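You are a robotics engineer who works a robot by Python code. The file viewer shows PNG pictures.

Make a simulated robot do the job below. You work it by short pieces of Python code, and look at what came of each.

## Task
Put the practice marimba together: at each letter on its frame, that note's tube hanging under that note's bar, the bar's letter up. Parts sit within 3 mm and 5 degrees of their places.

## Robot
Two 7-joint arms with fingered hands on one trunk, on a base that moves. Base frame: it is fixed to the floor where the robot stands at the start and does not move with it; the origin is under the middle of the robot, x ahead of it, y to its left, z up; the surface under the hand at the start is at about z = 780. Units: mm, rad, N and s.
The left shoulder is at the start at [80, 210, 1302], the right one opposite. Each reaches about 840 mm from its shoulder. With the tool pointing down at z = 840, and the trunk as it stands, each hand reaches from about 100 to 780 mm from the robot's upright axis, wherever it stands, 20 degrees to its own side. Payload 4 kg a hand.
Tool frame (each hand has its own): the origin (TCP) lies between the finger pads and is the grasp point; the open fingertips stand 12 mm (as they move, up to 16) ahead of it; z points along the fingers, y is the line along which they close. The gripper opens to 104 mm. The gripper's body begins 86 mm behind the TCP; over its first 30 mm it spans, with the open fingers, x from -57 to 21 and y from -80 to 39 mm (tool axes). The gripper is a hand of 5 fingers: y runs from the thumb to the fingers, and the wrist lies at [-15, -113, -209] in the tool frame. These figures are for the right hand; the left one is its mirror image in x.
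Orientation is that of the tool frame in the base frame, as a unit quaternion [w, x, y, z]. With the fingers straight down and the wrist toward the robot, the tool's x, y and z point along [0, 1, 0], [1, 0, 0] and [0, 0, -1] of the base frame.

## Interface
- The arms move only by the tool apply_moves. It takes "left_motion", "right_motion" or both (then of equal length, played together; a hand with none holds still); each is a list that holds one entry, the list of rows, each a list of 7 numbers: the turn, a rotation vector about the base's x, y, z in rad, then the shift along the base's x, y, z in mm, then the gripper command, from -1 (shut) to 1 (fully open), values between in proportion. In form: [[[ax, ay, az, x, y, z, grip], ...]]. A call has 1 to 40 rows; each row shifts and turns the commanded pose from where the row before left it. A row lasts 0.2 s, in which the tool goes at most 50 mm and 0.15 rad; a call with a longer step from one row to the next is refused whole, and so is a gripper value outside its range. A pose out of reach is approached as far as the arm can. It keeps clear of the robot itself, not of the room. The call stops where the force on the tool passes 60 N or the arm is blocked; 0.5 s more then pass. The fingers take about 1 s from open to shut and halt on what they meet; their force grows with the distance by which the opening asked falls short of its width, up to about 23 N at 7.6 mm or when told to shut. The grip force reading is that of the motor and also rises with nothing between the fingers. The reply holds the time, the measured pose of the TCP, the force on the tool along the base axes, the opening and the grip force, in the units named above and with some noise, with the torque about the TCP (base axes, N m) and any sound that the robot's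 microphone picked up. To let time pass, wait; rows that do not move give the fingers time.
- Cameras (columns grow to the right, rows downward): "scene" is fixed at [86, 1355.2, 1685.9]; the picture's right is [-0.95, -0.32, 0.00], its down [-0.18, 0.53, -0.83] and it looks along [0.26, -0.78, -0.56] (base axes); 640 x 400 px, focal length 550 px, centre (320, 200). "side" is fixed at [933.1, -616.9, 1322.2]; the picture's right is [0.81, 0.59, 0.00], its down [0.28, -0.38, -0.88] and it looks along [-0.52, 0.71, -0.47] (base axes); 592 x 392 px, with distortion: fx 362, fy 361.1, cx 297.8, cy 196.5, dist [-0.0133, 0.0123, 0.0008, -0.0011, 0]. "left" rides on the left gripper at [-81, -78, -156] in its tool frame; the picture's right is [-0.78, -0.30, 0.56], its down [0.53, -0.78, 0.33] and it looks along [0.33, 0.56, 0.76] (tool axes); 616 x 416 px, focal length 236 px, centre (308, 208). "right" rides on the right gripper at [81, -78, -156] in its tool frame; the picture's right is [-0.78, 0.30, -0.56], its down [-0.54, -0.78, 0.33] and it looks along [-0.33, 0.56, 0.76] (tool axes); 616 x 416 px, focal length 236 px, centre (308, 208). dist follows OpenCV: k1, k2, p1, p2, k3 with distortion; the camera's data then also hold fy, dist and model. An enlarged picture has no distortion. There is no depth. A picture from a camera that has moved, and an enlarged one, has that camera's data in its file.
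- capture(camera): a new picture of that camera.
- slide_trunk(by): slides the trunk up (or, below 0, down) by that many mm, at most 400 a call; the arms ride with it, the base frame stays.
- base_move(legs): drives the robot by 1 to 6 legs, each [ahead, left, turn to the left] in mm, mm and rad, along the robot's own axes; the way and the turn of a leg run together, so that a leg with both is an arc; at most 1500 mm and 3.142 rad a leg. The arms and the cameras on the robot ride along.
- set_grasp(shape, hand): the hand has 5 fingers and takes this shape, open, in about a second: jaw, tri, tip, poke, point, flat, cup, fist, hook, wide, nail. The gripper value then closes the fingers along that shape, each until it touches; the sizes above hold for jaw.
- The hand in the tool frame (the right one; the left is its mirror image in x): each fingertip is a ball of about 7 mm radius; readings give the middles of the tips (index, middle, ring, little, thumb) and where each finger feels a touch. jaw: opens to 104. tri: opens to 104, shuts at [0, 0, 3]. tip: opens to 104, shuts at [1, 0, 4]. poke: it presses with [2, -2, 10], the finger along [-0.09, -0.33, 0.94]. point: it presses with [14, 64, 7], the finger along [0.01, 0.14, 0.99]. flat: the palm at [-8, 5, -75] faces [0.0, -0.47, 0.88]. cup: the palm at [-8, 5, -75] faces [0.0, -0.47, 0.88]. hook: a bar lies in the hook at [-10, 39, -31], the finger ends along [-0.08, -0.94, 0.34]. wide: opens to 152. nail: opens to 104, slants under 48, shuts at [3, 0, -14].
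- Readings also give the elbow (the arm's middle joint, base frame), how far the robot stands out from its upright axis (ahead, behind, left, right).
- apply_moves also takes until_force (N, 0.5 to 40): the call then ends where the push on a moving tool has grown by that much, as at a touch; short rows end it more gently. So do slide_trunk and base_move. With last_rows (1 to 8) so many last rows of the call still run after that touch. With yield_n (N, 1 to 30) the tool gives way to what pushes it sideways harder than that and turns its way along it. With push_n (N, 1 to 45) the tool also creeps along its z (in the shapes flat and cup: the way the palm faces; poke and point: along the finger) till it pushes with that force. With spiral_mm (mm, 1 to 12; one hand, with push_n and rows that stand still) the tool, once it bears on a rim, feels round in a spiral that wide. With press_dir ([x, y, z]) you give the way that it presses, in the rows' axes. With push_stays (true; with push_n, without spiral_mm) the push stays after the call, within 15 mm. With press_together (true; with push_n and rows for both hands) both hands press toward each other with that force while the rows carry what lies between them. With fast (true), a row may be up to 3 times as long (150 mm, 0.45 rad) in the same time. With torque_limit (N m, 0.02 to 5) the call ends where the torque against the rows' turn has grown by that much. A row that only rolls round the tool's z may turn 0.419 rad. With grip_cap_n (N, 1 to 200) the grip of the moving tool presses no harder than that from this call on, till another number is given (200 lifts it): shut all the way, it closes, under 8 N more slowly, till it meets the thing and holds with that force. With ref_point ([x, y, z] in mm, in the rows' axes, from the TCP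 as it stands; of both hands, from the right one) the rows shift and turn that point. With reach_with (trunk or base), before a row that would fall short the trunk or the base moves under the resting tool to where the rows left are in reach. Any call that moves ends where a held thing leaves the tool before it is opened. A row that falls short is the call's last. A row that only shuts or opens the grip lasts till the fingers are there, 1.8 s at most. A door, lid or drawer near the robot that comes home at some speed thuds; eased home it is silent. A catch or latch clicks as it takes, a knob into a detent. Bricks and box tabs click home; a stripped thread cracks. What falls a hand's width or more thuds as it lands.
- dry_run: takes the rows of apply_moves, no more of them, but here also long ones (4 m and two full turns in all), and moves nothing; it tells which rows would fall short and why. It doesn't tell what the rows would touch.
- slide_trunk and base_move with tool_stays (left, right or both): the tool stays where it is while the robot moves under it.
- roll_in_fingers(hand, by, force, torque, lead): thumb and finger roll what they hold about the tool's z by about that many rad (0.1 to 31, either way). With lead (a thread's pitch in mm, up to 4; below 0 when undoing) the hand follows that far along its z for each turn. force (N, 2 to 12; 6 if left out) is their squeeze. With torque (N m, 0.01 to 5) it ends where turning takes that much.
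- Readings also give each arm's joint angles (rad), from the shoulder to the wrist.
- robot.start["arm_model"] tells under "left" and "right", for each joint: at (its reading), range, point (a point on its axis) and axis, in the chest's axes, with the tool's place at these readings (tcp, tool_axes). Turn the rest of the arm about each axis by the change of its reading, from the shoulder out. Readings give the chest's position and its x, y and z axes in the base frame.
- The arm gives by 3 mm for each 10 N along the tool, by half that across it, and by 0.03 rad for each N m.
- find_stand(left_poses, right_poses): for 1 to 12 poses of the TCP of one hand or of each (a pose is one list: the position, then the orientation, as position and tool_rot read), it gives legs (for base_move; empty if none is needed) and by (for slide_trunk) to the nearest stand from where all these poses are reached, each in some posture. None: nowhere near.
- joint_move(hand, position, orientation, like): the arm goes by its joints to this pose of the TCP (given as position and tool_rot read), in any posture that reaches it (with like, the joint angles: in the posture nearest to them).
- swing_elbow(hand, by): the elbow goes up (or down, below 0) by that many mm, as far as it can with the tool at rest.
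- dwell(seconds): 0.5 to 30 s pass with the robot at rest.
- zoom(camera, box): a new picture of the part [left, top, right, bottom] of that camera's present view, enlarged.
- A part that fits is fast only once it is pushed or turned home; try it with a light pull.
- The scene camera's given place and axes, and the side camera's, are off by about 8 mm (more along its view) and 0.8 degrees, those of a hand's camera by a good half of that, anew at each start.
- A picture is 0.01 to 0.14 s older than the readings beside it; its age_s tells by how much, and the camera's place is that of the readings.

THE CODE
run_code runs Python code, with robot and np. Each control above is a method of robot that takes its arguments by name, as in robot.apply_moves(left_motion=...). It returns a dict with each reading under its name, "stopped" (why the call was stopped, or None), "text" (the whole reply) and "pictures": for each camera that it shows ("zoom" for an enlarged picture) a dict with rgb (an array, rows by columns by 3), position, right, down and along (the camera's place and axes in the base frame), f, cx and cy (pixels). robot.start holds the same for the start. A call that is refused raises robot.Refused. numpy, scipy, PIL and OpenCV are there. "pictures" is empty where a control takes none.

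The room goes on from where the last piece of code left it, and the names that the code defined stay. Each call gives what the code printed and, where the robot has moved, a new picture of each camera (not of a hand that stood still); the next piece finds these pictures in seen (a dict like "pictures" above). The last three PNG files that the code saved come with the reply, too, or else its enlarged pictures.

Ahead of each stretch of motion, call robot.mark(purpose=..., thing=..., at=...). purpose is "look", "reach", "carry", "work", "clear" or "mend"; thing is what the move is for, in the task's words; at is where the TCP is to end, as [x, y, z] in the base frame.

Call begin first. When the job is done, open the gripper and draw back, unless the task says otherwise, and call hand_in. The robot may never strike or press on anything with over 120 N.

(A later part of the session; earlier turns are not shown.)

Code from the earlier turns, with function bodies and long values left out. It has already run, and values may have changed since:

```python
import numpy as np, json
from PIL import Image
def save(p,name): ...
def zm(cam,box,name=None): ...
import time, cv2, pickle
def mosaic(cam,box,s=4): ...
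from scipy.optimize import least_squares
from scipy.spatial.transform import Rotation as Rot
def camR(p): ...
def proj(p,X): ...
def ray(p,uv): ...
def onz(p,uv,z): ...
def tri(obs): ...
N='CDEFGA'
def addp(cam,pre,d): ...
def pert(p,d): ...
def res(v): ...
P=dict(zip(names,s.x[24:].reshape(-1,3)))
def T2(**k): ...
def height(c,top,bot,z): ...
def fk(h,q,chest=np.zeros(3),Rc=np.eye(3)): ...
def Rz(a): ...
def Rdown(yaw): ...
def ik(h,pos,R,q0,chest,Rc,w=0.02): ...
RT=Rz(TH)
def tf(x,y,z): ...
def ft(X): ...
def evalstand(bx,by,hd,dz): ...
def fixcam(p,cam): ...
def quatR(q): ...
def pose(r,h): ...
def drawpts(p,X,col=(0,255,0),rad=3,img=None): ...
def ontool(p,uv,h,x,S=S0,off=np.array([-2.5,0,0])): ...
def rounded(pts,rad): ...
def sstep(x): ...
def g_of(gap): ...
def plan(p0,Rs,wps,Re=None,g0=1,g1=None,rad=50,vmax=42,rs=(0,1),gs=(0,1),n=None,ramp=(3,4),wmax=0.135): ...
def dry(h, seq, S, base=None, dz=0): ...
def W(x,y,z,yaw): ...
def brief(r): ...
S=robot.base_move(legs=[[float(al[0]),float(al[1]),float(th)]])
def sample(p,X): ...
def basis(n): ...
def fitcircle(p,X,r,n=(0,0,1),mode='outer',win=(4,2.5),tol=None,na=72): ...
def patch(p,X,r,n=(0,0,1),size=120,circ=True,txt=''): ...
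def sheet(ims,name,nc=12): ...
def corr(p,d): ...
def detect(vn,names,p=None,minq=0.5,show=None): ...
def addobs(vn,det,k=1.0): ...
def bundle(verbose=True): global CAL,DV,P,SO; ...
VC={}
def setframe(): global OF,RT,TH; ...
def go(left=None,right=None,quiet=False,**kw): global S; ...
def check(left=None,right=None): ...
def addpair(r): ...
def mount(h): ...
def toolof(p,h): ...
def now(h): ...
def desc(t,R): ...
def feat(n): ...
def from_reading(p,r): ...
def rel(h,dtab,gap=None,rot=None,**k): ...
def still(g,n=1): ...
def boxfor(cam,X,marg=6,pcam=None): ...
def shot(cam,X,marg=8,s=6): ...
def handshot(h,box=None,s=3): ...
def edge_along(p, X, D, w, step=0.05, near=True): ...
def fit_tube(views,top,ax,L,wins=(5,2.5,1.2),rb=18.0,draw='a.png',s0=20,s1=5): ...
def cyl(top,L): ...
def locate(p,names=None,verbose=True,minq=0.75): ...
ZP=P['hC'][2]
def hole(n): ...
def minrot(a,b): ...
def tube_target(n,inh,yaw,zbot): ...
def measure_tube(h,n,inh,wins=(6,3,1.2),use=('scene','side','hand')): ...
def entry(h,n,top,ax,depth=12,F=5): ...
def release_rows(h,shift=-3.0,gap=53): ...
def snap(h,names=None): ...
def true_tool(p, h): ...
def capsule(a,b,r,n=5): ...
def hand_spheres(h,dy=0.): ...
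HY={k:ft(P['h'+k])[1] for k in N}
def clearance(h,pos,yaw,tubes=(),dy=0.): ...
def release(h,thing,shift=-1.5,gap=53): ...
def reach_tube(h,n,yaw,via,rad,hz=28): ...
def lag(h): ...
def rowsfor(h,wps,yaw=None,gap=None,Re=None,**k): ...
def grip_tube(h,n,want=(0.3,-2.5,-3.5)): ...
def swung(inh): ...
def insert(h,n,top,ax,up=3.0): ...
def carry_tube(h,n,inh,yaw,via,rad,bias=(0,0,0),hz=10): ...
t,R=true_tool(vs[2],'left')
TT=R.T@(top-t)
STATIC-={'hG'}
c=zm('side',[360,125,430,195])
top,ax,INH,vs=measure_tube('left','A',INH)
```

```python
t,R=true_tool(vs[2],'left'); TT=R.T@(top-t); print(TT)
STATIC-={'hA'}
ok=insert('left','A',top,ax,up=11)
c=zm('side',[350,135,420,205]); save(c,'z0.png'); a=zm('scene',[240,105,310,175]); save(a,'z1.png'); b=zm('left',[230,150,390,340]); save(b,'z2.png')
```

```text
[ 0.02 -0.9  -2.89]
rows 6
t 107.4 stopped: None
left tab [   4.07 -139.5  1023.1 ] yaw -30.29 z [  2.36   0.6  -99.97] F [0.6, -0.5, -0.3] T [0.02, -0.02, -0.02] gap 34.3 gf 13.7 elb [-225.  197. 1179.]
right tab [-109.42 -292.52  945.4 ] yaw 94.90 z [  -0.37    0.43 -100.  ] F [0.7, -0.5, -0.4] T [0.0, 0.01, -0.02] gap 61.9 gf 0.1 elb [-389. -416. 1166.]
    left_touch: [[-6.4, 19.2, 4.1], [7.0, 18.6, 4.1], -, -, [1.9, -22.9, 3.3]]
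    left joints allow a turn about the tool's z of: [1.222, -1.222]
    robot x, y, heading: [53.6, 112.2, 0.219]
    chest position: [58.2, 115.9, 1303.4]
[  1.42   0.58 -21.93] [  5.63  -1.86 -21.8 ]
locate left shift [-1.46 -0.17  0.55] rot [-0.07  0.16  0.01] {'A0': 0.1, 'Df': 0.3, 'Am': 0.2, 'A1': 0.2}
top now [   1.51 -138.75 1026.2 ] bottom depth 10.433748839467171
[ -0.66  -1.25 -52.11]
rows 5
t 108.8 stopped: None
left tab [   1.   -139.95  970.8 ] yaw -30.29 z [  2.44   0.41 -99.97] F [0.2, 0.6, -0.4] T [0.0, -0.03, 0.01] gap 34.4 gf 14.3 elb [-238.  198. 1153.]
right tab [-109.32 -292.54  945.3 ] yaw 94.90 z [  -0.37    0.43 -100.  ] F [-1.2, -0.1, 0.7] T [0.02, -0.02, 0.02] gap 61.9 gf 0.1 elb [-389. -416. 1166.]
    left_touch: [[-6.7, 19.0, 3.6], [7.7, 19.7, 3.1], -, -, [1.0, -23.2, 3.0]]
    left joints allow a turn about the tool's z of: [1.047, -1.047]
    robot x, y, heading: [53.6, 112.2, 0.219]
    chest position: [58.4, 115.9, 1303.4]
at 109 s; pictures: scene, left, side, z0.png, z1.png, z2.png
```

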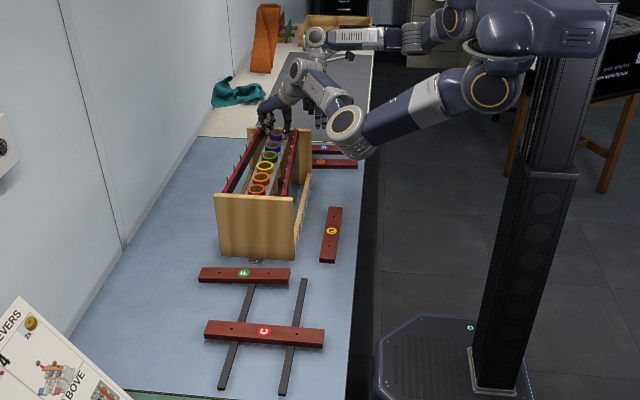

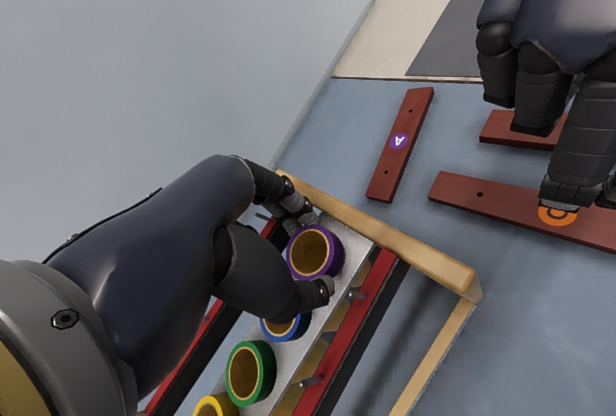

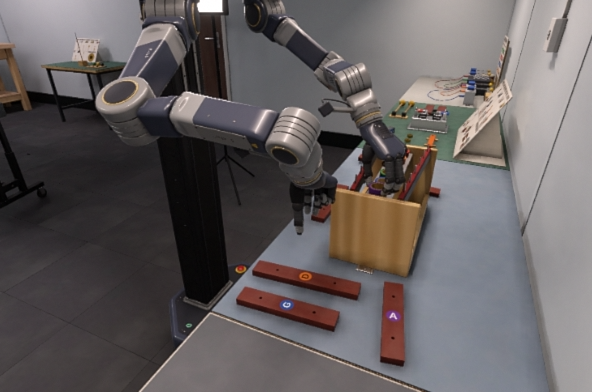

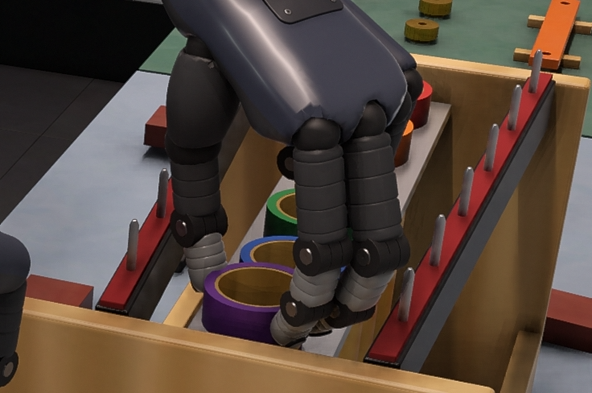

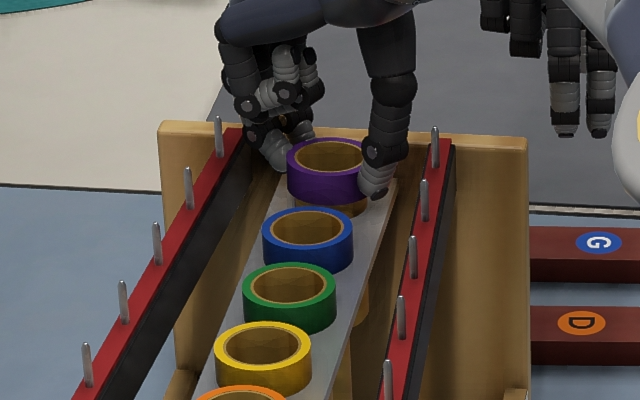

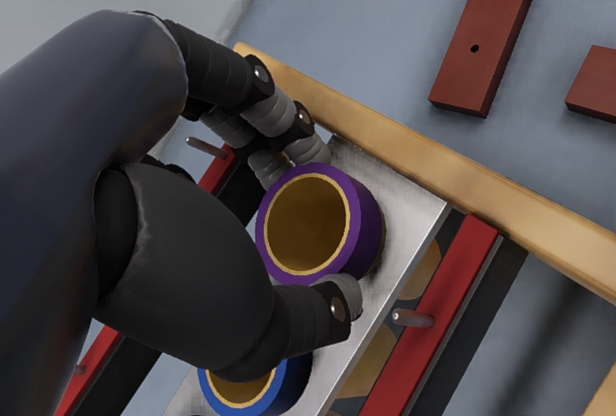

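```python
h='left'; t,R=pose(S,h); d=R[:,1]*-1.0; d[2]=0
robot.mark(purpose='clear',thing='tube A',at=(t+d).round().tolist())
go(left=np.array([np.r_[0,0,0,0,0,0,g_of(42)],np.r_[0,0,0,d,g_of(49)],np.r_[np.zeros(6),g_of(49)]]))
print(S['left_fingertips'])
a=zm('scene',[240,105,310,175]); save(a,'z1.png')
for k in N:
    ns=[n for n in P if n[0]==k and len(n)==2]; print(k,{n:ft(P[n]).round(1).tolist() for n in ns})
```

```text
rows 3
t 110.3 stopped: None
left tab [   1.59 -139.57  969.7 ] yaw -30.29 z [  2.44   0.41 -99.97] F [-1.1, 1.0, 0.4] T [-0.03, -0.02, -0.01] gap 48.8 gf 0.0 elb [-235.  196. 1156.]
right tab [-109.51 -292.5   945.4 ] yaw 94.90 z [  -0.37    0.43 -100.  ] F [-0.3, -0.3, -0.1] T [-0.01, -0.02, 0.0] gap 61.9 gf 0.1 elb [-389. -416. 1166.]
    left joints allow a turn about the tool's z of: [1.047, -1.047]
    robot x, y, heading: [53.6, 112.2, 0.219]
    chest position: [58.0, 115.9, 1303.4]
[[-8.5, 31.0, 3.4], [9.4, 31.0, 4.2], [25.3, -5.8, -58.0], [35.5, -7.8, -63.2], [-0.4, -33.1, 2.9]]
C {'Cf': [-0.2, 447.3, 807.4], 'Cm': [-69.8, 447.3, 807.8], 'Cn': [-139.5, 447.3, 807.3]}
D {'Df': [-43.8, -286.4, 796.9], 'Dm': [-110.0, -292.2, 797.4], 'Dn': [-176.3, -297.9, 796.9]}
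E {'E1': [-179.1, 7.0, 796.9], 'Em': [-178.5, 70.5, 797.4], 'E0': [-177.8, 134.1, 796.9]}
F {'Ff': [74.2, 270.5, 801.2], 'Fm': [14.1, 270.4, 806.5], 'Fn': [-46.3, 270.2, 810.9]}
G {'Gf': [-52.8, -382.9, 796.9], 'Gm': [-109.9, -386.9, 797.3], 'Gn': [-167.0, -391.0, 796.9]}
A {'A0': [79.9, -275.0, 796.9], 'A1': [99.8, -381.6, 796.8], 'Am': [89.9, -328.3, 797.4]}
at 110 s; pictures: scene, left, side, z1.png
```

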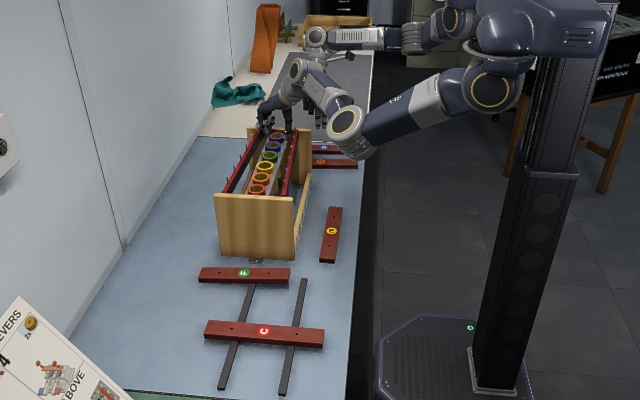

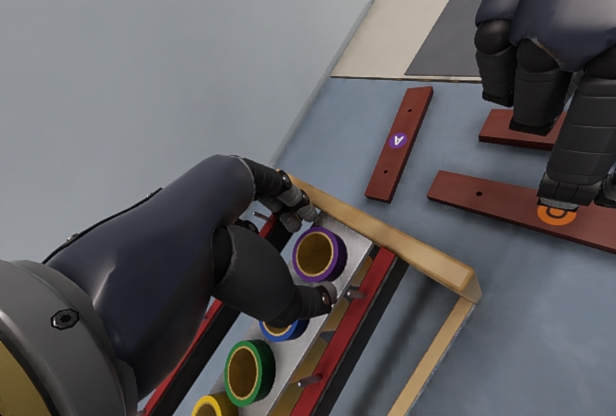

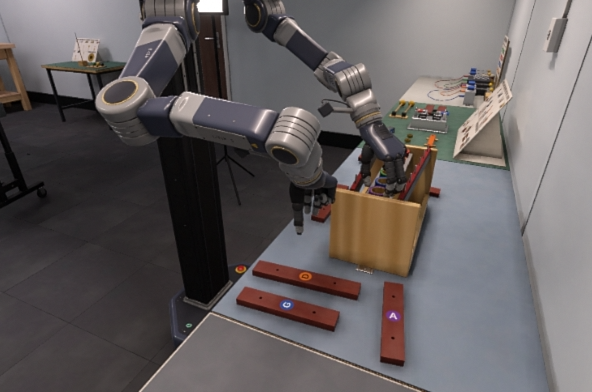

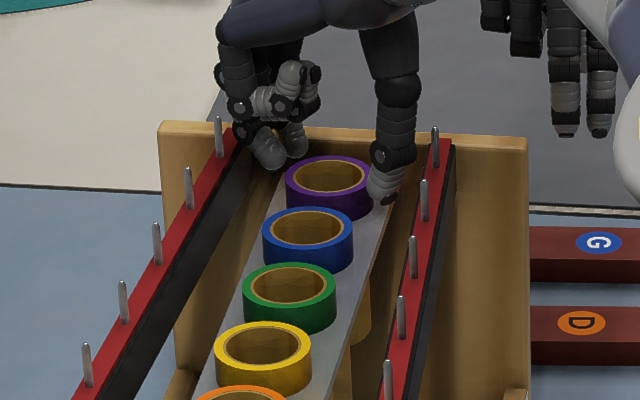

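```python
Cm=ft(P['Cm']); s0=ft(pose(S,'left')[0])
ll=rowsfor('left',[(s0[0],s0[1],1050),(-55,340,1040),(Cm[0],Cm[1]-2,975),(Cm[0],Cm[1]-2,905)],yaw=-90,gap=62,rad=[50,70,40],rs=(0.15,0.85),gs=(0.2,0.6),ramp=(3,4))
check(left=ll)
robot.mark(purpose='reach',thing='bar C',at=P['Cm'].round().tolist())
go(left=ll)
S=robot.slide_trunk(by=-70); brief(S)
```

```text
rows 21
t 115.6 stopped: None
left tab [-70.97 445.66 904.8 ] yaw -89.83 z [   0.22    0.18 -100.  ] F [-0.2, -0.4, -0.2] T [-0.01, 0.02, 0.02] gap 61.5 gf 0.1 elb [-344.  460. 1150.]
right tab [-109.43 -291.19  945.2 ] yaw 94.90 z [  -0.39    0.23 -100.  ] F [-0.6, -0.7, 0.1] T [-0.01, 0.03, 0.01] gap 61.9 gf 0.0 elb [-389. -416. 1166.]
    left joints allow a turn about the tool's z of: [0.524, -4.887]
    robot x, y, heading: [53.6, 112.2, 0.219]
    chest position: [57.2, 117.9, 1301.7]
t 117.0 stopped: None
left tab [-70.66 447.03 835.7 ] yaw -89.83 z [   0.42    0.16 -100.  ] F [0.2, -0.4, 0.9] T [-0.01, 0.01, -0.01] gap 61.5 gf 0.1 elb [-340.  457. 1080.]
right tab [-110.41 -292.4   876.  ] yaw 94.90 z [  -0.39    0.23 -100.  ] F [-0.4, -0.9, -0.2] T [0.01, 0.0, 0.0] gap 61.9 gf 0.1 elb [-389. -416. 1095.]
    robot x, y, heading: [53.6, 112.2, 0.219]
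    chest position: [58.3, 118.9, 1233.9]
at 117 s; pictures: scene, right, left, side
```

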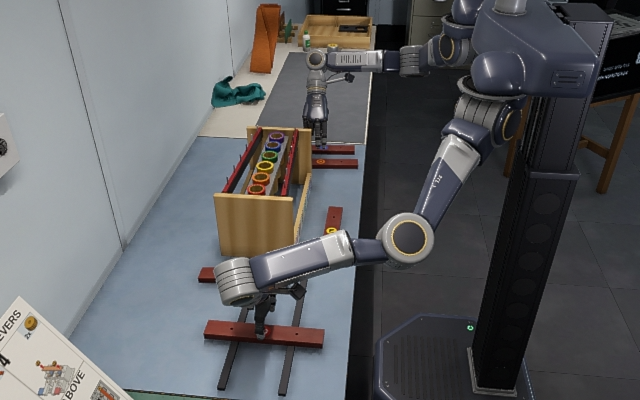

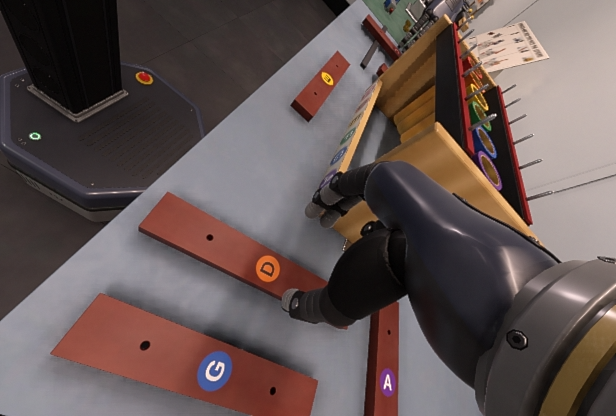

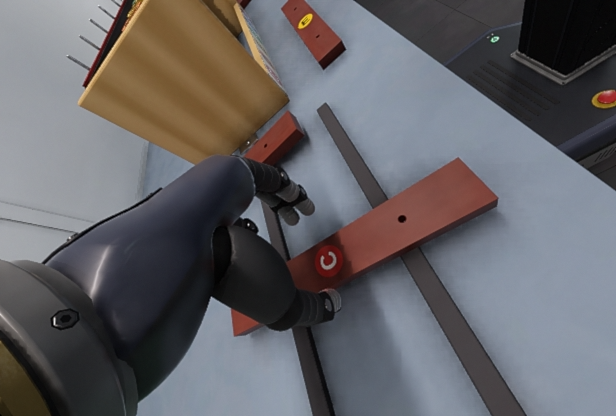

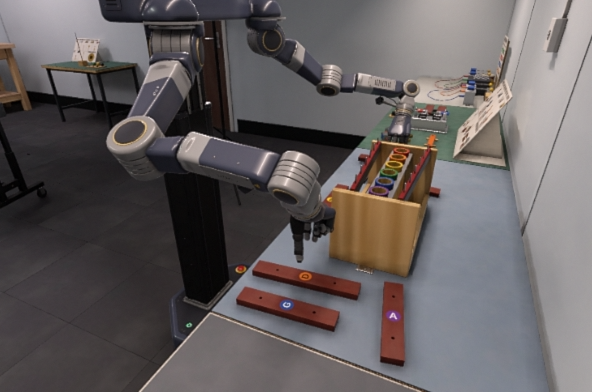

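```python
BH={'C':('Cn','Cf'),'D':('Dn','Df'),'E':('E1','E0'),'F':('Fn','Ff'),'G':('Gn','Gf'),'A':('A1','A0')}
BAR={};DIM={}
for k,(a,b) in BH.items():
    ex=P[b]-P[a]; s=np.linalg.norm(ex); ex/=s; ey=np.cross([0,0,1.],ex); ey/=np.linalg.norm(ey)
    BAR[k]=((P[a]+P[b])/2,np.c_[ex,ey,np.cross(ex,ey)]); DIM[k]=np.array([s/0.552,39.8,16,s])
def bar_edges(dim,camp,step=3.):
    L,Wd,T,s=dim; lo=np.array([-L/2,-Wd/2,-T]); hi=np.array([L/2,Wd/2,0.]); out=[]
    for ax in range(3):
        i,j=[a for a in range(3) if a!=ax]
        for si in(0,1):
            for sj in(0,1):
                ci=(lo,hi)[si][i];cj=(lo,hi)[sj][j]
                vi=(camp[i]-ci)*(2*si-1)>0; vj=(camp[j]-cj)*(2*sj-1)>0
                if vi!=vj:
                    n=max(2,int((hi[ax]-lo[ax]-5)/step))
                    for t in np.linspace(2.5,hi[ax]-lo[ax]-2.5,n)/(hi[ax]-lo[ax]):
                        u=np.zeros(3);u[ax]=t;u[i]=si;u[j]=sj; o=np.zeros(3);o[i]=2*si-1;o[j]=2*sj-1
                        out.append((u,ax,o))
    return out
def bar_local(U,dim): return np.c_[(U[:,0]-.5)*dim[0],(U[:,1]-.5)*dim[1],(U[:,2]-1)*dim[2]]
def fit_bar(views,k,c,Rb,wins=(5,2.5,1.2),free=False,draw='a.png',verbose=True):
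    dim=DIM[k].copy(); c=np.array(c,float); c0=c.copy(); Rb0=Rb.copy()
    for w in wins:
        ED=[];HO=[]
        for vi,p in enumerate(views):
            E=bar_edges(dim,Rb.T@(p['position']-c)); U=np.array([e[0] for e in E]); A=Rb[:,[e[1] for e in E]].T; Oo=np.array([e[2] for e in E])@Rb.T
            X=bar_local(U,dim)@Rb.T+c; vd=X-p['position']; n=np.cross(A,vd); n/=np.linalg.norm(n,axis=1)[:,None]; n*=np.sign((n*Oo).sum(1))[:,None]
            o,m=edge_along(p,X,n,w); Y=X+o[:,None]*n
            ci,ok=sample(p,Y-0.9*n); co,_=sample(p,Y+0.9*n)
            red=lambda v:(v[:,0]>1.3*v[:,1]+2)&(v[:,0]>1.3*v[:,2])&(v[:,1]>0.75*v[:,2])&(v[:,1]<1.6*v[:,2]+4)
            g=(m>0.3)&ok&red(ci)&~red(co)
            d=Y-p['position']; nn=np.cross(A,d); nn/=np.linalg.norm(nn,axis=1)[:,None]
            if g.any(): ED.append((vi,U[g],nn[g],Y[g]))
            for sg in(-1,1):
                f=fitcircle(p,c+Rb[:,0]*sg*dim[3]/2,3.0,Rb[:,2],'inner',(2.8,1.6))
                if f and f['q']>0.85:
                    v,_=sample(p,f['X']+np.array([[4.5,0,0],[-4.5,0,0],[0,4.5,0],[0,-4.5,0]]))
                    if red(v).all(): HO.append((vi,sg,ray(p,f['uv']),f['X']))
        def unpack(x): return c+x[:3],Rot.from_rotvec(x[3:6]).as_matrix()@Rb,dim+(x[6:] if free else 0)
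        def res(x):
            cc,RR,dd=unpack(x); r=[]
            for vi,U,nn,Y in ED: r.append(((bar_local(U,dd)@RR.T+cc-views[vi]['position'])*nn).sum(1)/0.35)
            for vi,sg,d,X in HO: r.append(np.cross(cc+RR[:,0]*sg*dd[3]/2-views[vi]['position'],d)/0.12)
            return np.concatenate(r+[(cc-c0)/8,Rot.from_matrix(RR@Rb0.T).as_rotvec()/0.1,x[6:]/[5,1,0.3,0.3] if free else []])
        s=least_squares(res,np.zeros(10 if free else 6),loss='cauchy',f_scale=max(1.2,w),x_scale=[1,1,1,.01,.01,.01]+[1]*(4 if free else 0))
        c,Rb,dim=unpack(s.x)
    i=0;st=[];ims=[]
    for vi,p in enumerate(views):
        im=p['rgb'].copy()
        for v,U,nn,Y in ED:
            if v==vi:
                r=s.fun[i:i+len(U)]*0.35; i+=len(U); inl=np.abs(r)<0.6; st.append((p['cam'],int(inl.sum()),len(U),round(float(np.sqrt(np.mean(r[inl]**2))),2) if inl.any() else None))
                if inl.any(): drawpts(p,Y[inl],rad=1,img=im)
                if (~inl).any(): drawpts(p,Y[~inl],(255,255,0),1,im)
        th=np.arange(10)*np.pi/5
        for sg in(-1,1): drawpts(p,c+np.c_[sg*dim[3]/2+3*np.cos(th),3*np.sin(th),0*th]@Rb.T,(0,255,255),0.6,im)
        ims.append(im)
    if verbose: print('bar',k,st,'holes',[(views[vi]['cam'],sg,round(float(np.linalg.norm(np.cross(c+Rb[:,0]*sg*dim[3]/2-views[vi]['position'],d))),2)) for vi,sg,d,X in HO])
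    if draw:
        Wm=1000; ims=[cv2.resize(im,None,fx=min(Wm/im.shape[1],700/im.shape[0]),fy=min(Wm/im.shape[1],700/im.shape[0]),interpolation=cv2.INTER_AREA) for im in ims]
        Image.fromarray(np.vstack([np.pad(im,((0,0),(0,Wm-im.shape[1]),(0,0))) for im in ims])).save(draw)
    return c,Rb,dim
def bdesc(c,Rb):
    Rt=RT.T@Rb; return 'c %s yaw %.2f pitch %.2f roll %.2f'%(ft(c),np.degrees(np.arctan2(Rt[1,0],Rt[0,0])),np.degrees(np.arcsin(Rt[2,0])),np.degrees(np.arcsin(Rt[2,1])))
old=[VC[v] for v in ['scene','side','left','right','left1','right1','left2','right2']]
for k in N:
    c,Rb,dim=fit_bar(old,k,*BAR[k],wins=(2.5,1.2),free=True,draw=None); print('  ',bdesc(c,Rb),dim); BAR[k]=(c,Rb); DIM[k]=dim
FR=np.array([tf(x,y,z) for x in(-75,75) for y in(-170,170) for z in(945,995)])
sc=shot('scene',FR,4); sd=shot('side',FR,4)
for k in N:
    X=hole(k)+[0,0,16]; fs=[fitcircle(p,X,16.4,mode='inner',win=(3,1.5)) for p in(sc,sd)]
    if all(f and f['q']>0.7 for f in fs): P['s'+k]=tri([(p,f['uv']) for p,f in zip((sc,sd),fs)]); print('tube',k,ft(P['s'+k])-ft(hole(k)),[round(f['q'],2) for f in fs])
PIN={k:np.array([tf(sg*DIM[k][3]/2,HY[k],0) for sg in(-1,1)]) for k in N}
ims=[]
for p in(sc,sd):
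    im=p['rgb'].copy()
    for k in N:
        for z in(971.3,992.2): drawpts(p,PIN[k]+[0,0,z],rad=1.5,img=im)
    ims.append(im)
Image.fromarray(cv2.resize(ims[0],None,fx=2,fy=2,interpolation=cv2.INTER_CUBIC)).save('z0.png');Image.fromarray(cv2.resize(ims[1],None,fx=2,fy=2,interpolation=cv2.INTER_CUBIC)).save('z1.png')
```

```text
bar C [('scene', 151, 154, 0.13), ('side', 27, 27, 0.14), ('left', 91, 91, 0.15), ('left', 127, 127, 0.13), ('left', 172, 172, 0.06)] holes [('scene', -1, 0.02), ('scene', 1, 0.07), ('left', -1, 0.1), ('left', 1, 0.07), ('left', -1, 0.05), ('left', 1, 0.14), ('left', -1, 0.04), ('left', 1, 0.02)]
   c [-69.83 447.34 807.31] yaw 0.01 pitch 0.01 roll -0.09 [252.1   39.72  15.61 139.39]
bar D [('scene', 85, 85, 0.13), ('side', 174, 175, 0.05), ('left', 51, 51, 0.06), ('right', 184, 184, 0.1), ('right', 54, 54, 0.09), ('right', 112, 115, 0.17)] holes [('side', -1, 0.04), ('side', 1, 0.02), ('left', 1, 0.08), ('right', -1, 0.04), ('right', 1, 0.02), ('right', 1, 0.0)]
   c [-110.   -292.19  796.83] yaw 5.00 pitch -0.00 roll 0.18 [240.71  39.73  15.52 133.01]
bar E [('scene', 86, 98, 0.26), ('side', 96, 107, 0.23), ('left', 175, 176, 0.17), ('left', 69, 69, 0.23), ('right', 18, 18, 0.2), ('right', 74, 80, 0.27)] holes [('scene', -1, 0.29), ('side', -1, 0.18), ('left', -1, 0.03), ('left', 1, 0.25), ('left', 1, 0.11), ('right', -1, 0.12), ('right', -1, 0.12)]
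   c [-178.48   70.6   797.37] yaw 89.45 pitch 0.13 roll -2.09 [229.68  39.52  15.7  127.17]
bar F [('scene', 127, 128, 0.13), ('side', 34, 34, 0.12), ('left', 65, 68, 0.15), ('left', 155, 155, 0.1), ('right', 14, 14, 0.13), ('left', 164, 164, 0.08)] holes [('scene', 1, 0.06), ('left', -1, 0.04), ('left', 1, 0.06), ('left', -1, 0.02), ('left', 1, 0.11), ('left', -1, 0.05), ('left', 1, 0.09)]
   c [ 14.   270.32 805.96] yaw 0.14 pitch -4.60 roll -0.11 [218.36  39.59  15.72 120.89]
bar G [('scene', 78, 82, 0.08), ('side', 149, 149, 0.07), ('left', 42, 42, 0.1), ('right', 162, 162, 0.09), ('right', 89, 89, 0.11), ('right', 52, 53, 0.09)] holes [('side', -1, 0.01), ('side', 1, 0.02), ('right', -1, 0.06), ('right', 1, 0.03), ('right', 1, 0.02), ('right', -1, 0.05)]
   c [-109.9  -386.93  796.83] yaw 4.07 pitch -0.00 roll -0.01 [207.25  39.58  15.55 114.47]
bar A [('side', 137, 139, 0.12), ('left', 76, 76, 0.07), ('right', 154, 154, 0.12), ('right', 14, 16, 0.19), ('right', 21, 21, 0.08)] holes [('side', -1, 0.12), ('side', 1, 0.03), ('left', -1, 0.1), ('right', -1, 0.07), ('right', 1, 0.08)]
   c [  89.89 -328.25  796.75] yaw 100.62 pitch 0.07 roll 0.33 [196.11  39.61  15.25 108.42]
tube C [ 0.34  0.14 16.3 ] [np.float64(1.0), np.float64(0.89)]
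tube D [ 0.09  1.02 16.22] [np.float64(1.0), np.float64(1.0)]
tube E [ 0.89  0.17 16.14] [np.float64(1.0), np.float64(0.83)]
tube F [-0.66 -0.44 16.14] [np.float64(1.0), np.float64(0.92)]
tube G [ 0.9  -0.99 16.13] [np.float64(1.0), np.float64(0.97)]
tube A [-0.18  0.2  16.13] [np.float64(0.97), np.float64(0.97)]
at 117 s; pictures: z0.png, z1.png
```

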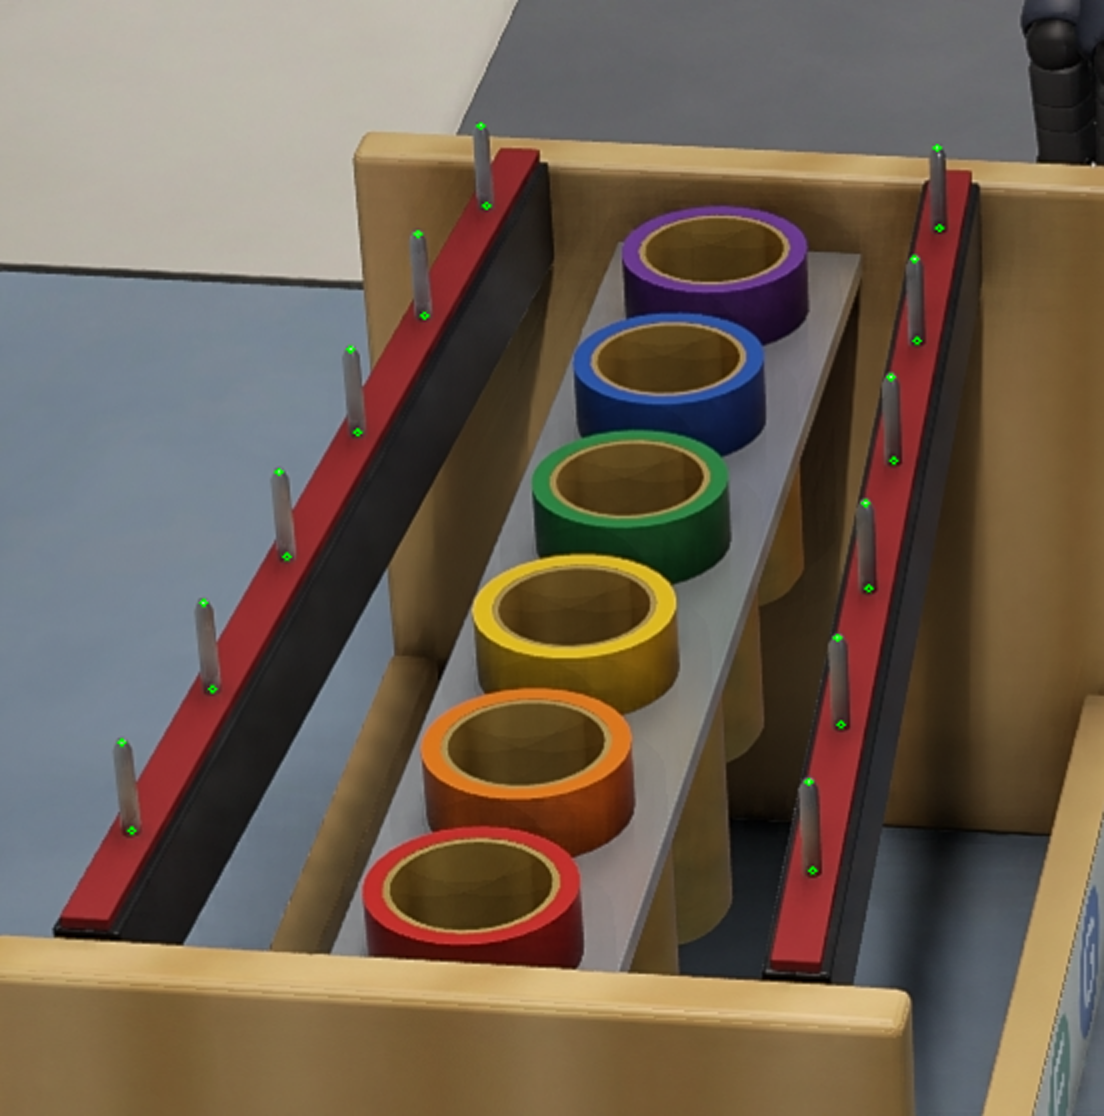

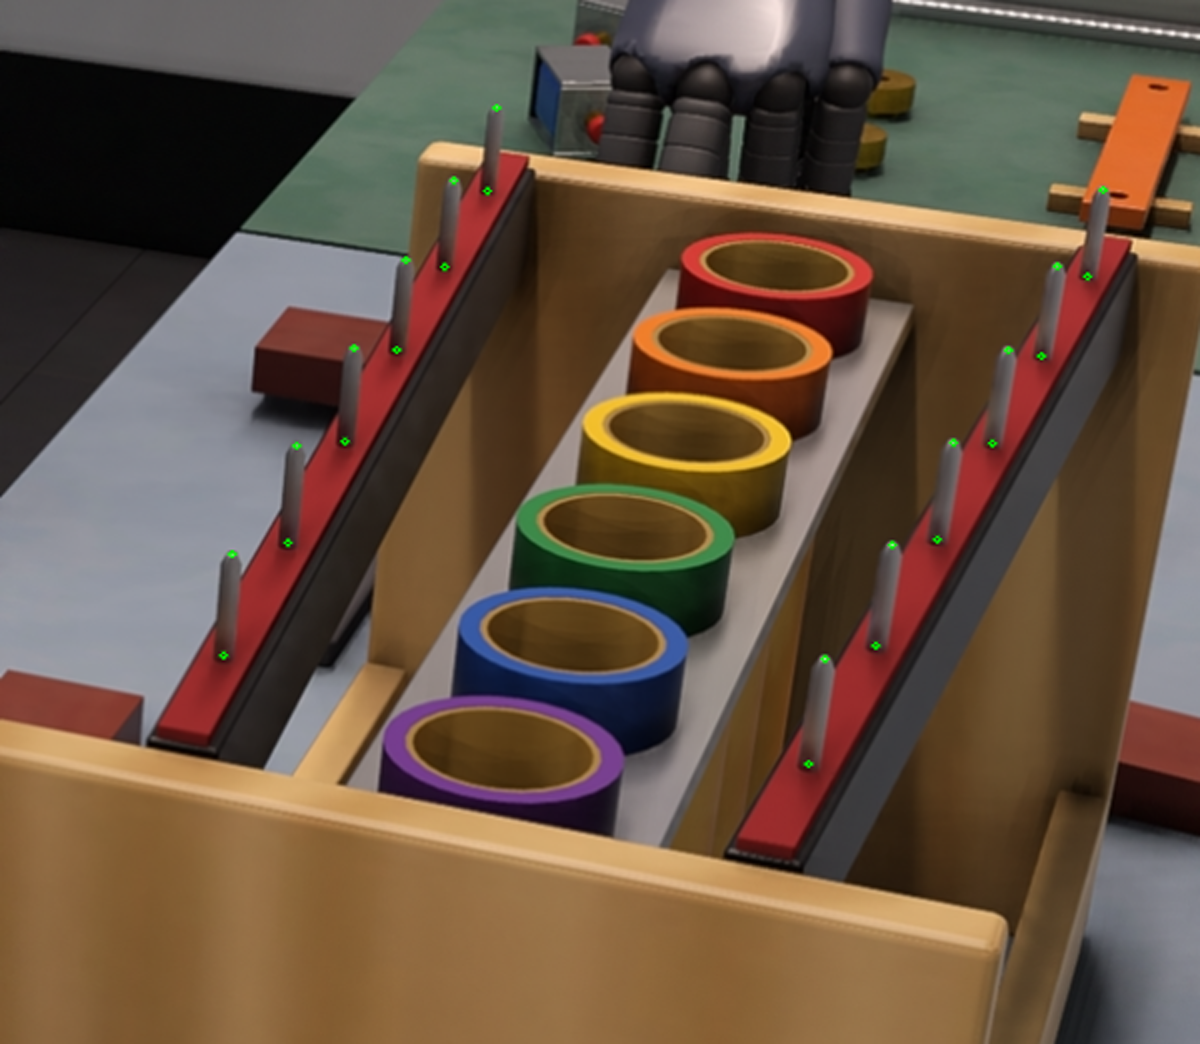

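```python
for k in N: DIM[k][1]=39.65; DIM[k][2]=15.6
a,b=BH['E']; ex=P[b]-P[a]; ex[2]=0; ex/=np.linalg.norm(ex); BAR['E']=((P[a]+P[b])/2,np.c_[ex,np.cross([0,0,1.],ex),[0,0,1.]])
_feat=feat
def feat(n):
    if n[0]=='s': return 16.4,(0,0,1),'inner',(4,1.5)
    return _feat(n)
STATIC|={'s'+k for k in N}; print(STATIC)
def barbox(c,Rb,k,m=8): return c+np.array([[x*(DIM[k][0]/2+m),y*(20+m),z] for x in(-1,1) for y in(-1,1) for z in(m,-16-m)])@Rb.T
def align_R(R,Rb):
    # tool pointing into the bar's top, tool x along the bar
    z=-Rb[:,2]; x=Rb[:,0]*np.sign(Rb[:,0]@R[:,0]); return np.c_[x,np.cross(z,x),z]
def grip_bar(h,k,want=(0,-1.5,-1.7),cap=16,guard=False):
    hv=snap(h); t,R=true_tool(hv,h); c,Rb=BAR[k]
    Rw=align_R(R,Rb); rot=Rot.from_matrix(Rw@R.T).as_rotvec()
    print('bar in tool',R.T@(c-t),'turn',np.degrees(RT.T@rot))
    d=RT.T@(c-Rw@np.array(want)-t)+0.6*lag(h); print('d',d,'lag',lag(h))
    rows=rel(h,d,rot=RT.T@rot,vmax=13,ramp=(1,2.5)); check(**{h:rows})
    robot.mark(purpose='reach',thing='bar '+k,at=(t+RT@d).round().tolist())
    go(**{h:np.vstack([rows,still(-1)])},grip_cap_n=cap)
    print(S[h+'_fingertips'])
    for n in list(STATIC):
        if n[0]==k: STATIC.discard(n)
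    t,R=pose(S,h); return (R.T@(c-t),R.T@Rb)
def measure_bar(h,k,inh,wins=(5,2.5,1.2),use=('scene','side','hand')):
    t,R=pose(S,h); c=t+R@inh[0]; Rb=R@inh[1]
    vs=[shot(cam,barbox(c,Rb,k),4) for cam in('scene','side') if cam in use]
    if 'hand' in use: vs.append(locate(handshot(h,[60,0,460,416] if h=='right' else [156,0,556,416]),None))
    c,Rb,_=fit_bar(vs,k,c,Rb,wins=wins)
    print(bdesc(c,Rb),'in tool',R.T@(c-t),np.degrees(Rot.from_matrix(R.T@Rb@(R.T@align_R(R,Rb)).T@np.eye(3)).as_rotvec()*0+Rot.from_matrix(R.T@align_R(R,Rb)).as_rotvec()))
    return c,Rb,(R.T@(c-t),R.T@Rb),vs
INH=grip_bar('left','C')
c,Rb,INH,vs=measure_bar('left','C',INH)
```

```text
{'Dm', 'Cf', 'E1', 'A0', 'Df', 'Am', 'Ff', 'Cn', 'sA', 'sF', 'Gf', 'Fn', 'E0', 'sG', 'Gm', 'Dn', 'sE', 'Gn', 'Fm', 'sD', 'A1', 'sC', 'Cm', 'Em'}
locate left shift [-1.14 -1.84  1.55] rot [ 0.06 -0.08 -0.04] {'E1': 0.2, 'Cn': 0.4, 'Fn': 0.1, 'E0': 0.3, 'Cm': 0.3, 'Em': 0.4}
bar in tool [ 1.66 -1.97 29.98] turn [-0.24  0.31 -0.12]
d [  2.22   1.44 -31.05] lag [0.67 1.48 1.02]
rows 6
t 119.8 stopped: None
left tab [-69.78 448.27 802.5 ] yaw -89.83 z [   0.    0. -100.] F [1.2, -0.1, -0.1] T [-0.05, 0.01, 0.0] gap 36.1 gf 16.2 elb [-331.  450. 1077.]
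right tab [-109.23 -291.23  874.1 ] yaw 94.90 z [  -0.39    0.23 -100.  ] F [0.2, 0.4, -0.8] T [-0.02, -0.03, 0.0] gap 61.9 gf 0.1 elb [-387. -415. 1092.]
    left_touch: [[-9.3, 19.2, 3.9], [9.6, 19.9, 4.9], -, -, [-0.2, -20.5, 2.7]]
    left joints allow a turn about the tool's z of: [0.175, -4.538]
    robot x, y, heading: [53.6, 112.2, 0.219]
    chest position: [58.6, 118.9, 1233.8]
[[-8.4, 23.6, 4.5], [9.1, 23.5, 3.0], [24.7, -6.8, -56.4], [35.4, -8.2, -62.4], [-0.2, -26.6, 2.6]]
locate left shift [-0.24 -1.69  0.97] rot [-0.02 -0.19 -0.08] {'Fn': 0.4, 'E0': 0.2}
bar C [('scene', 165, 166, 0.15), ('side', 35, 35, 0.13), ('left', 105, 107, 0.13)] holes [('scene', -1, 0.13), ('scene', 1, 0.09), ('left', -1, 0.1)]
c [-69.8  447.83 807.36] yaw -0.12 pitch 0.07 roll -0.04 in tool [-0.02  0.44 -4.86] [-0.04  0.07  0.29]
at 120 s; pictures: scene, left, side, a.png
```

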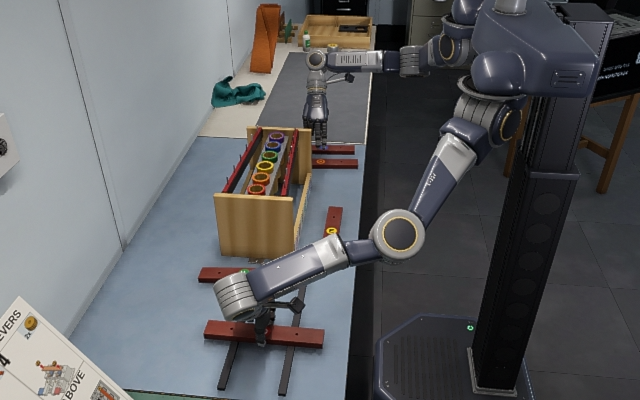

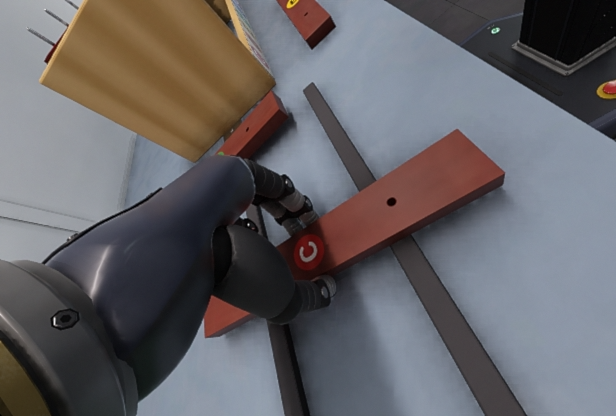

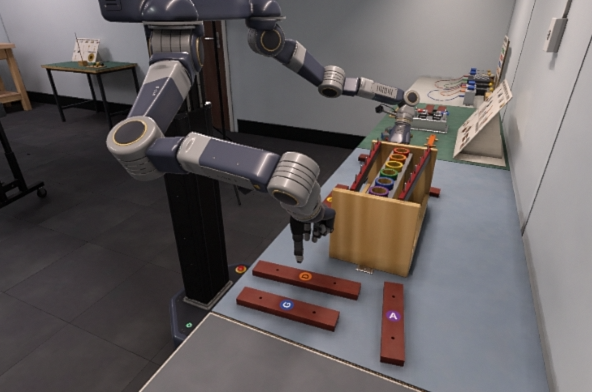

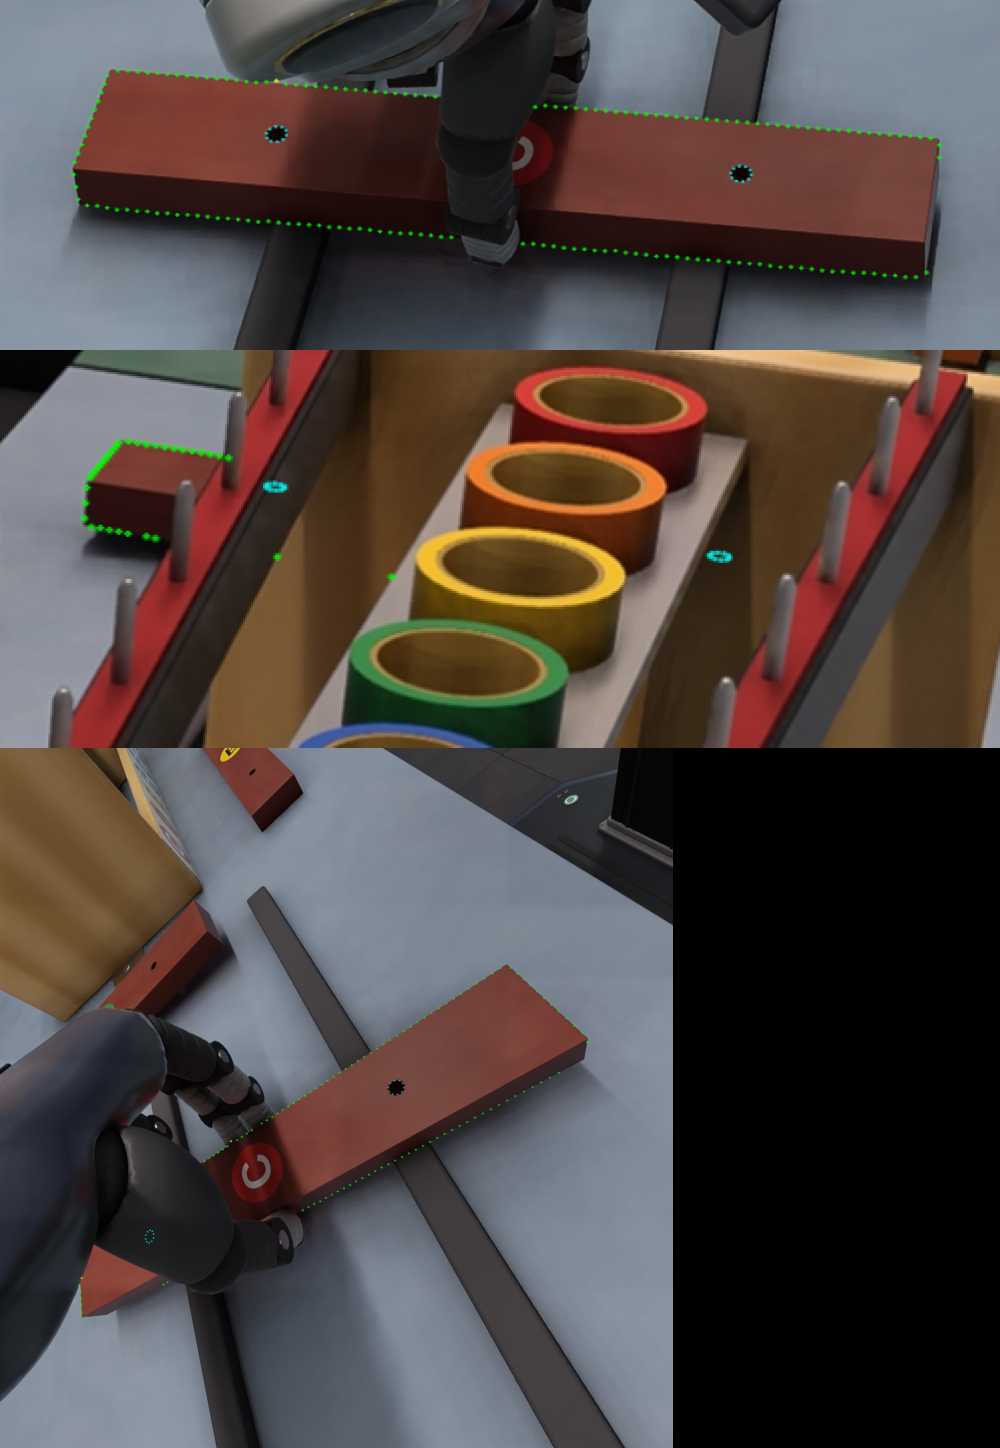

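```python
ZPIN=992.2; ZRAIL=971.3
def bar_goal(k,Rb_now,zbot,flip=None):
    sg=np.sign((RT.T@Rb_now)[0,0]) if flip is None else flip
    return tf(0,HY[k],zbot+15.75),RT@np.diag([sg,sg,1.])
def carry_bar(h,k,inh,via,rad,flip=None,hz=7,rs=(0.1,0.8),bias=(0,0,0)):
    t,R=pose(S,h); cg,Rg=bar_goal(k,R@inh[1],ZPIN+hz,flip); Re=Rg@inh[1].T; e=ft(cg-Re@inh[0])+bias; s0=ft(t)
    rows=rowsfor(h,[(s0[0],s0[1],via[0])]+list(via[1:-1])+[(e[0],e[1],via[-1]),e],Re=Re,rad=rad,rs=rs,vmax=38,ramp=(3,6),wmax=0.12)
    check(**{h:rows}); robot.mark(purpose='carry',thing='bar '+k,at=(tf(e[0],e[1],985)).round().tolist()); print('target',e,desc(tf(*e),Re))
    go(**{h:rows})
def hole_err(k,c,Rb):
    out=[]
    for sg in(-1,1):
        X=ft(c+Rb@np.array([sg*DIM[k][3]/2,0,-15.75])); s=np.sign(X[0]); out.append((s,X-np.array([s*DIM[k][3]/2,HY[k],ZPIN])))
    out=[o[1] for o in sorted(out,key=lambda o:o[0])]; print('hole minus pin tip: near',out[0],'far',out[1]); return np.array(out)
carry_bar('left','C',INH,[930,(-25,310,1045),1048],[70,60,30])
c,Rb,INH,vs=measure_bar('left','C',INH); hole_err('C',c,Rb); print('lag',lag('left'))
```

```text
target [   0.02  140.08 1010.09] tab [   0.02  140.08 1010.09] yaw -89.71 z [  -0.13    0.07 -100.  ]
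rows 18
t 124.4 stopped: None
left tab [  -0.23  139.6  1009.7 ] yaw -89.94 z [   0.16   -0.42 -100.  ] F [0.9, -0.1, -1.0] T [-0.01, 0.01, 0.04] gap 33.8 gf 16.2 elb [-246.  381. 1122.]
right tab [-109.29 -292.86  874.3 ] yaw 94.90 z [  -0.39    0.23 -100.  ] F [-0.1, -0.3, -0.2] T [-0.01, -0.01, 0.01] gap 61.9 gf 0.1 elb [-388. -416. 1089.]
    left_touch: [[-9.3, 18.3, 3.9], [9.2, 19.5, 3.4], -, -, [-1.5, -21.4, 2.5]]
    left joints allow a turn about the tool's z of: [0.873, -3.665]
    robot x, y, heading: [53.6, 112.2, 0.219]
    chest position: [59.0, 117.4, 1232.2]
locate left shift [-0.17 -0.63  0.38] rot [0.02 0.03 0.01] {'Ff': 0.3, 'sA': 0.2, 'sF': 0.2, 'Fn': 0.3, 'E0': 0.3, 'sG': 0.1, 'Dn': 0.2, 'sE': 0.2, 'Gn': 0.2, 'Fm': 0.3}
bar C [('scene', 130, 139, 0.21), ('side', 165, 168, 0.15), ('left', 107, 108, 0.16)] holes [('scene', -1, 0.31), ('scene', 1, 0.25), ('side', 1, 0.22), ('left', -1, 0.1)]
c [  -0.6   139.47 1013.54] yaw 0.40 pitch 0.58 roll 0.11 in tool [-0.37  0.14 -3.84] [ 0.35  0.49 -0.34]
hole minus pin tip: near [-0.44 -0.62  4.89] far [-0.45  0.34  6.3 ]
lag [-0.21 -1.02 -0.17]
at 124 s; pictures: scene, left, side, a.png
```

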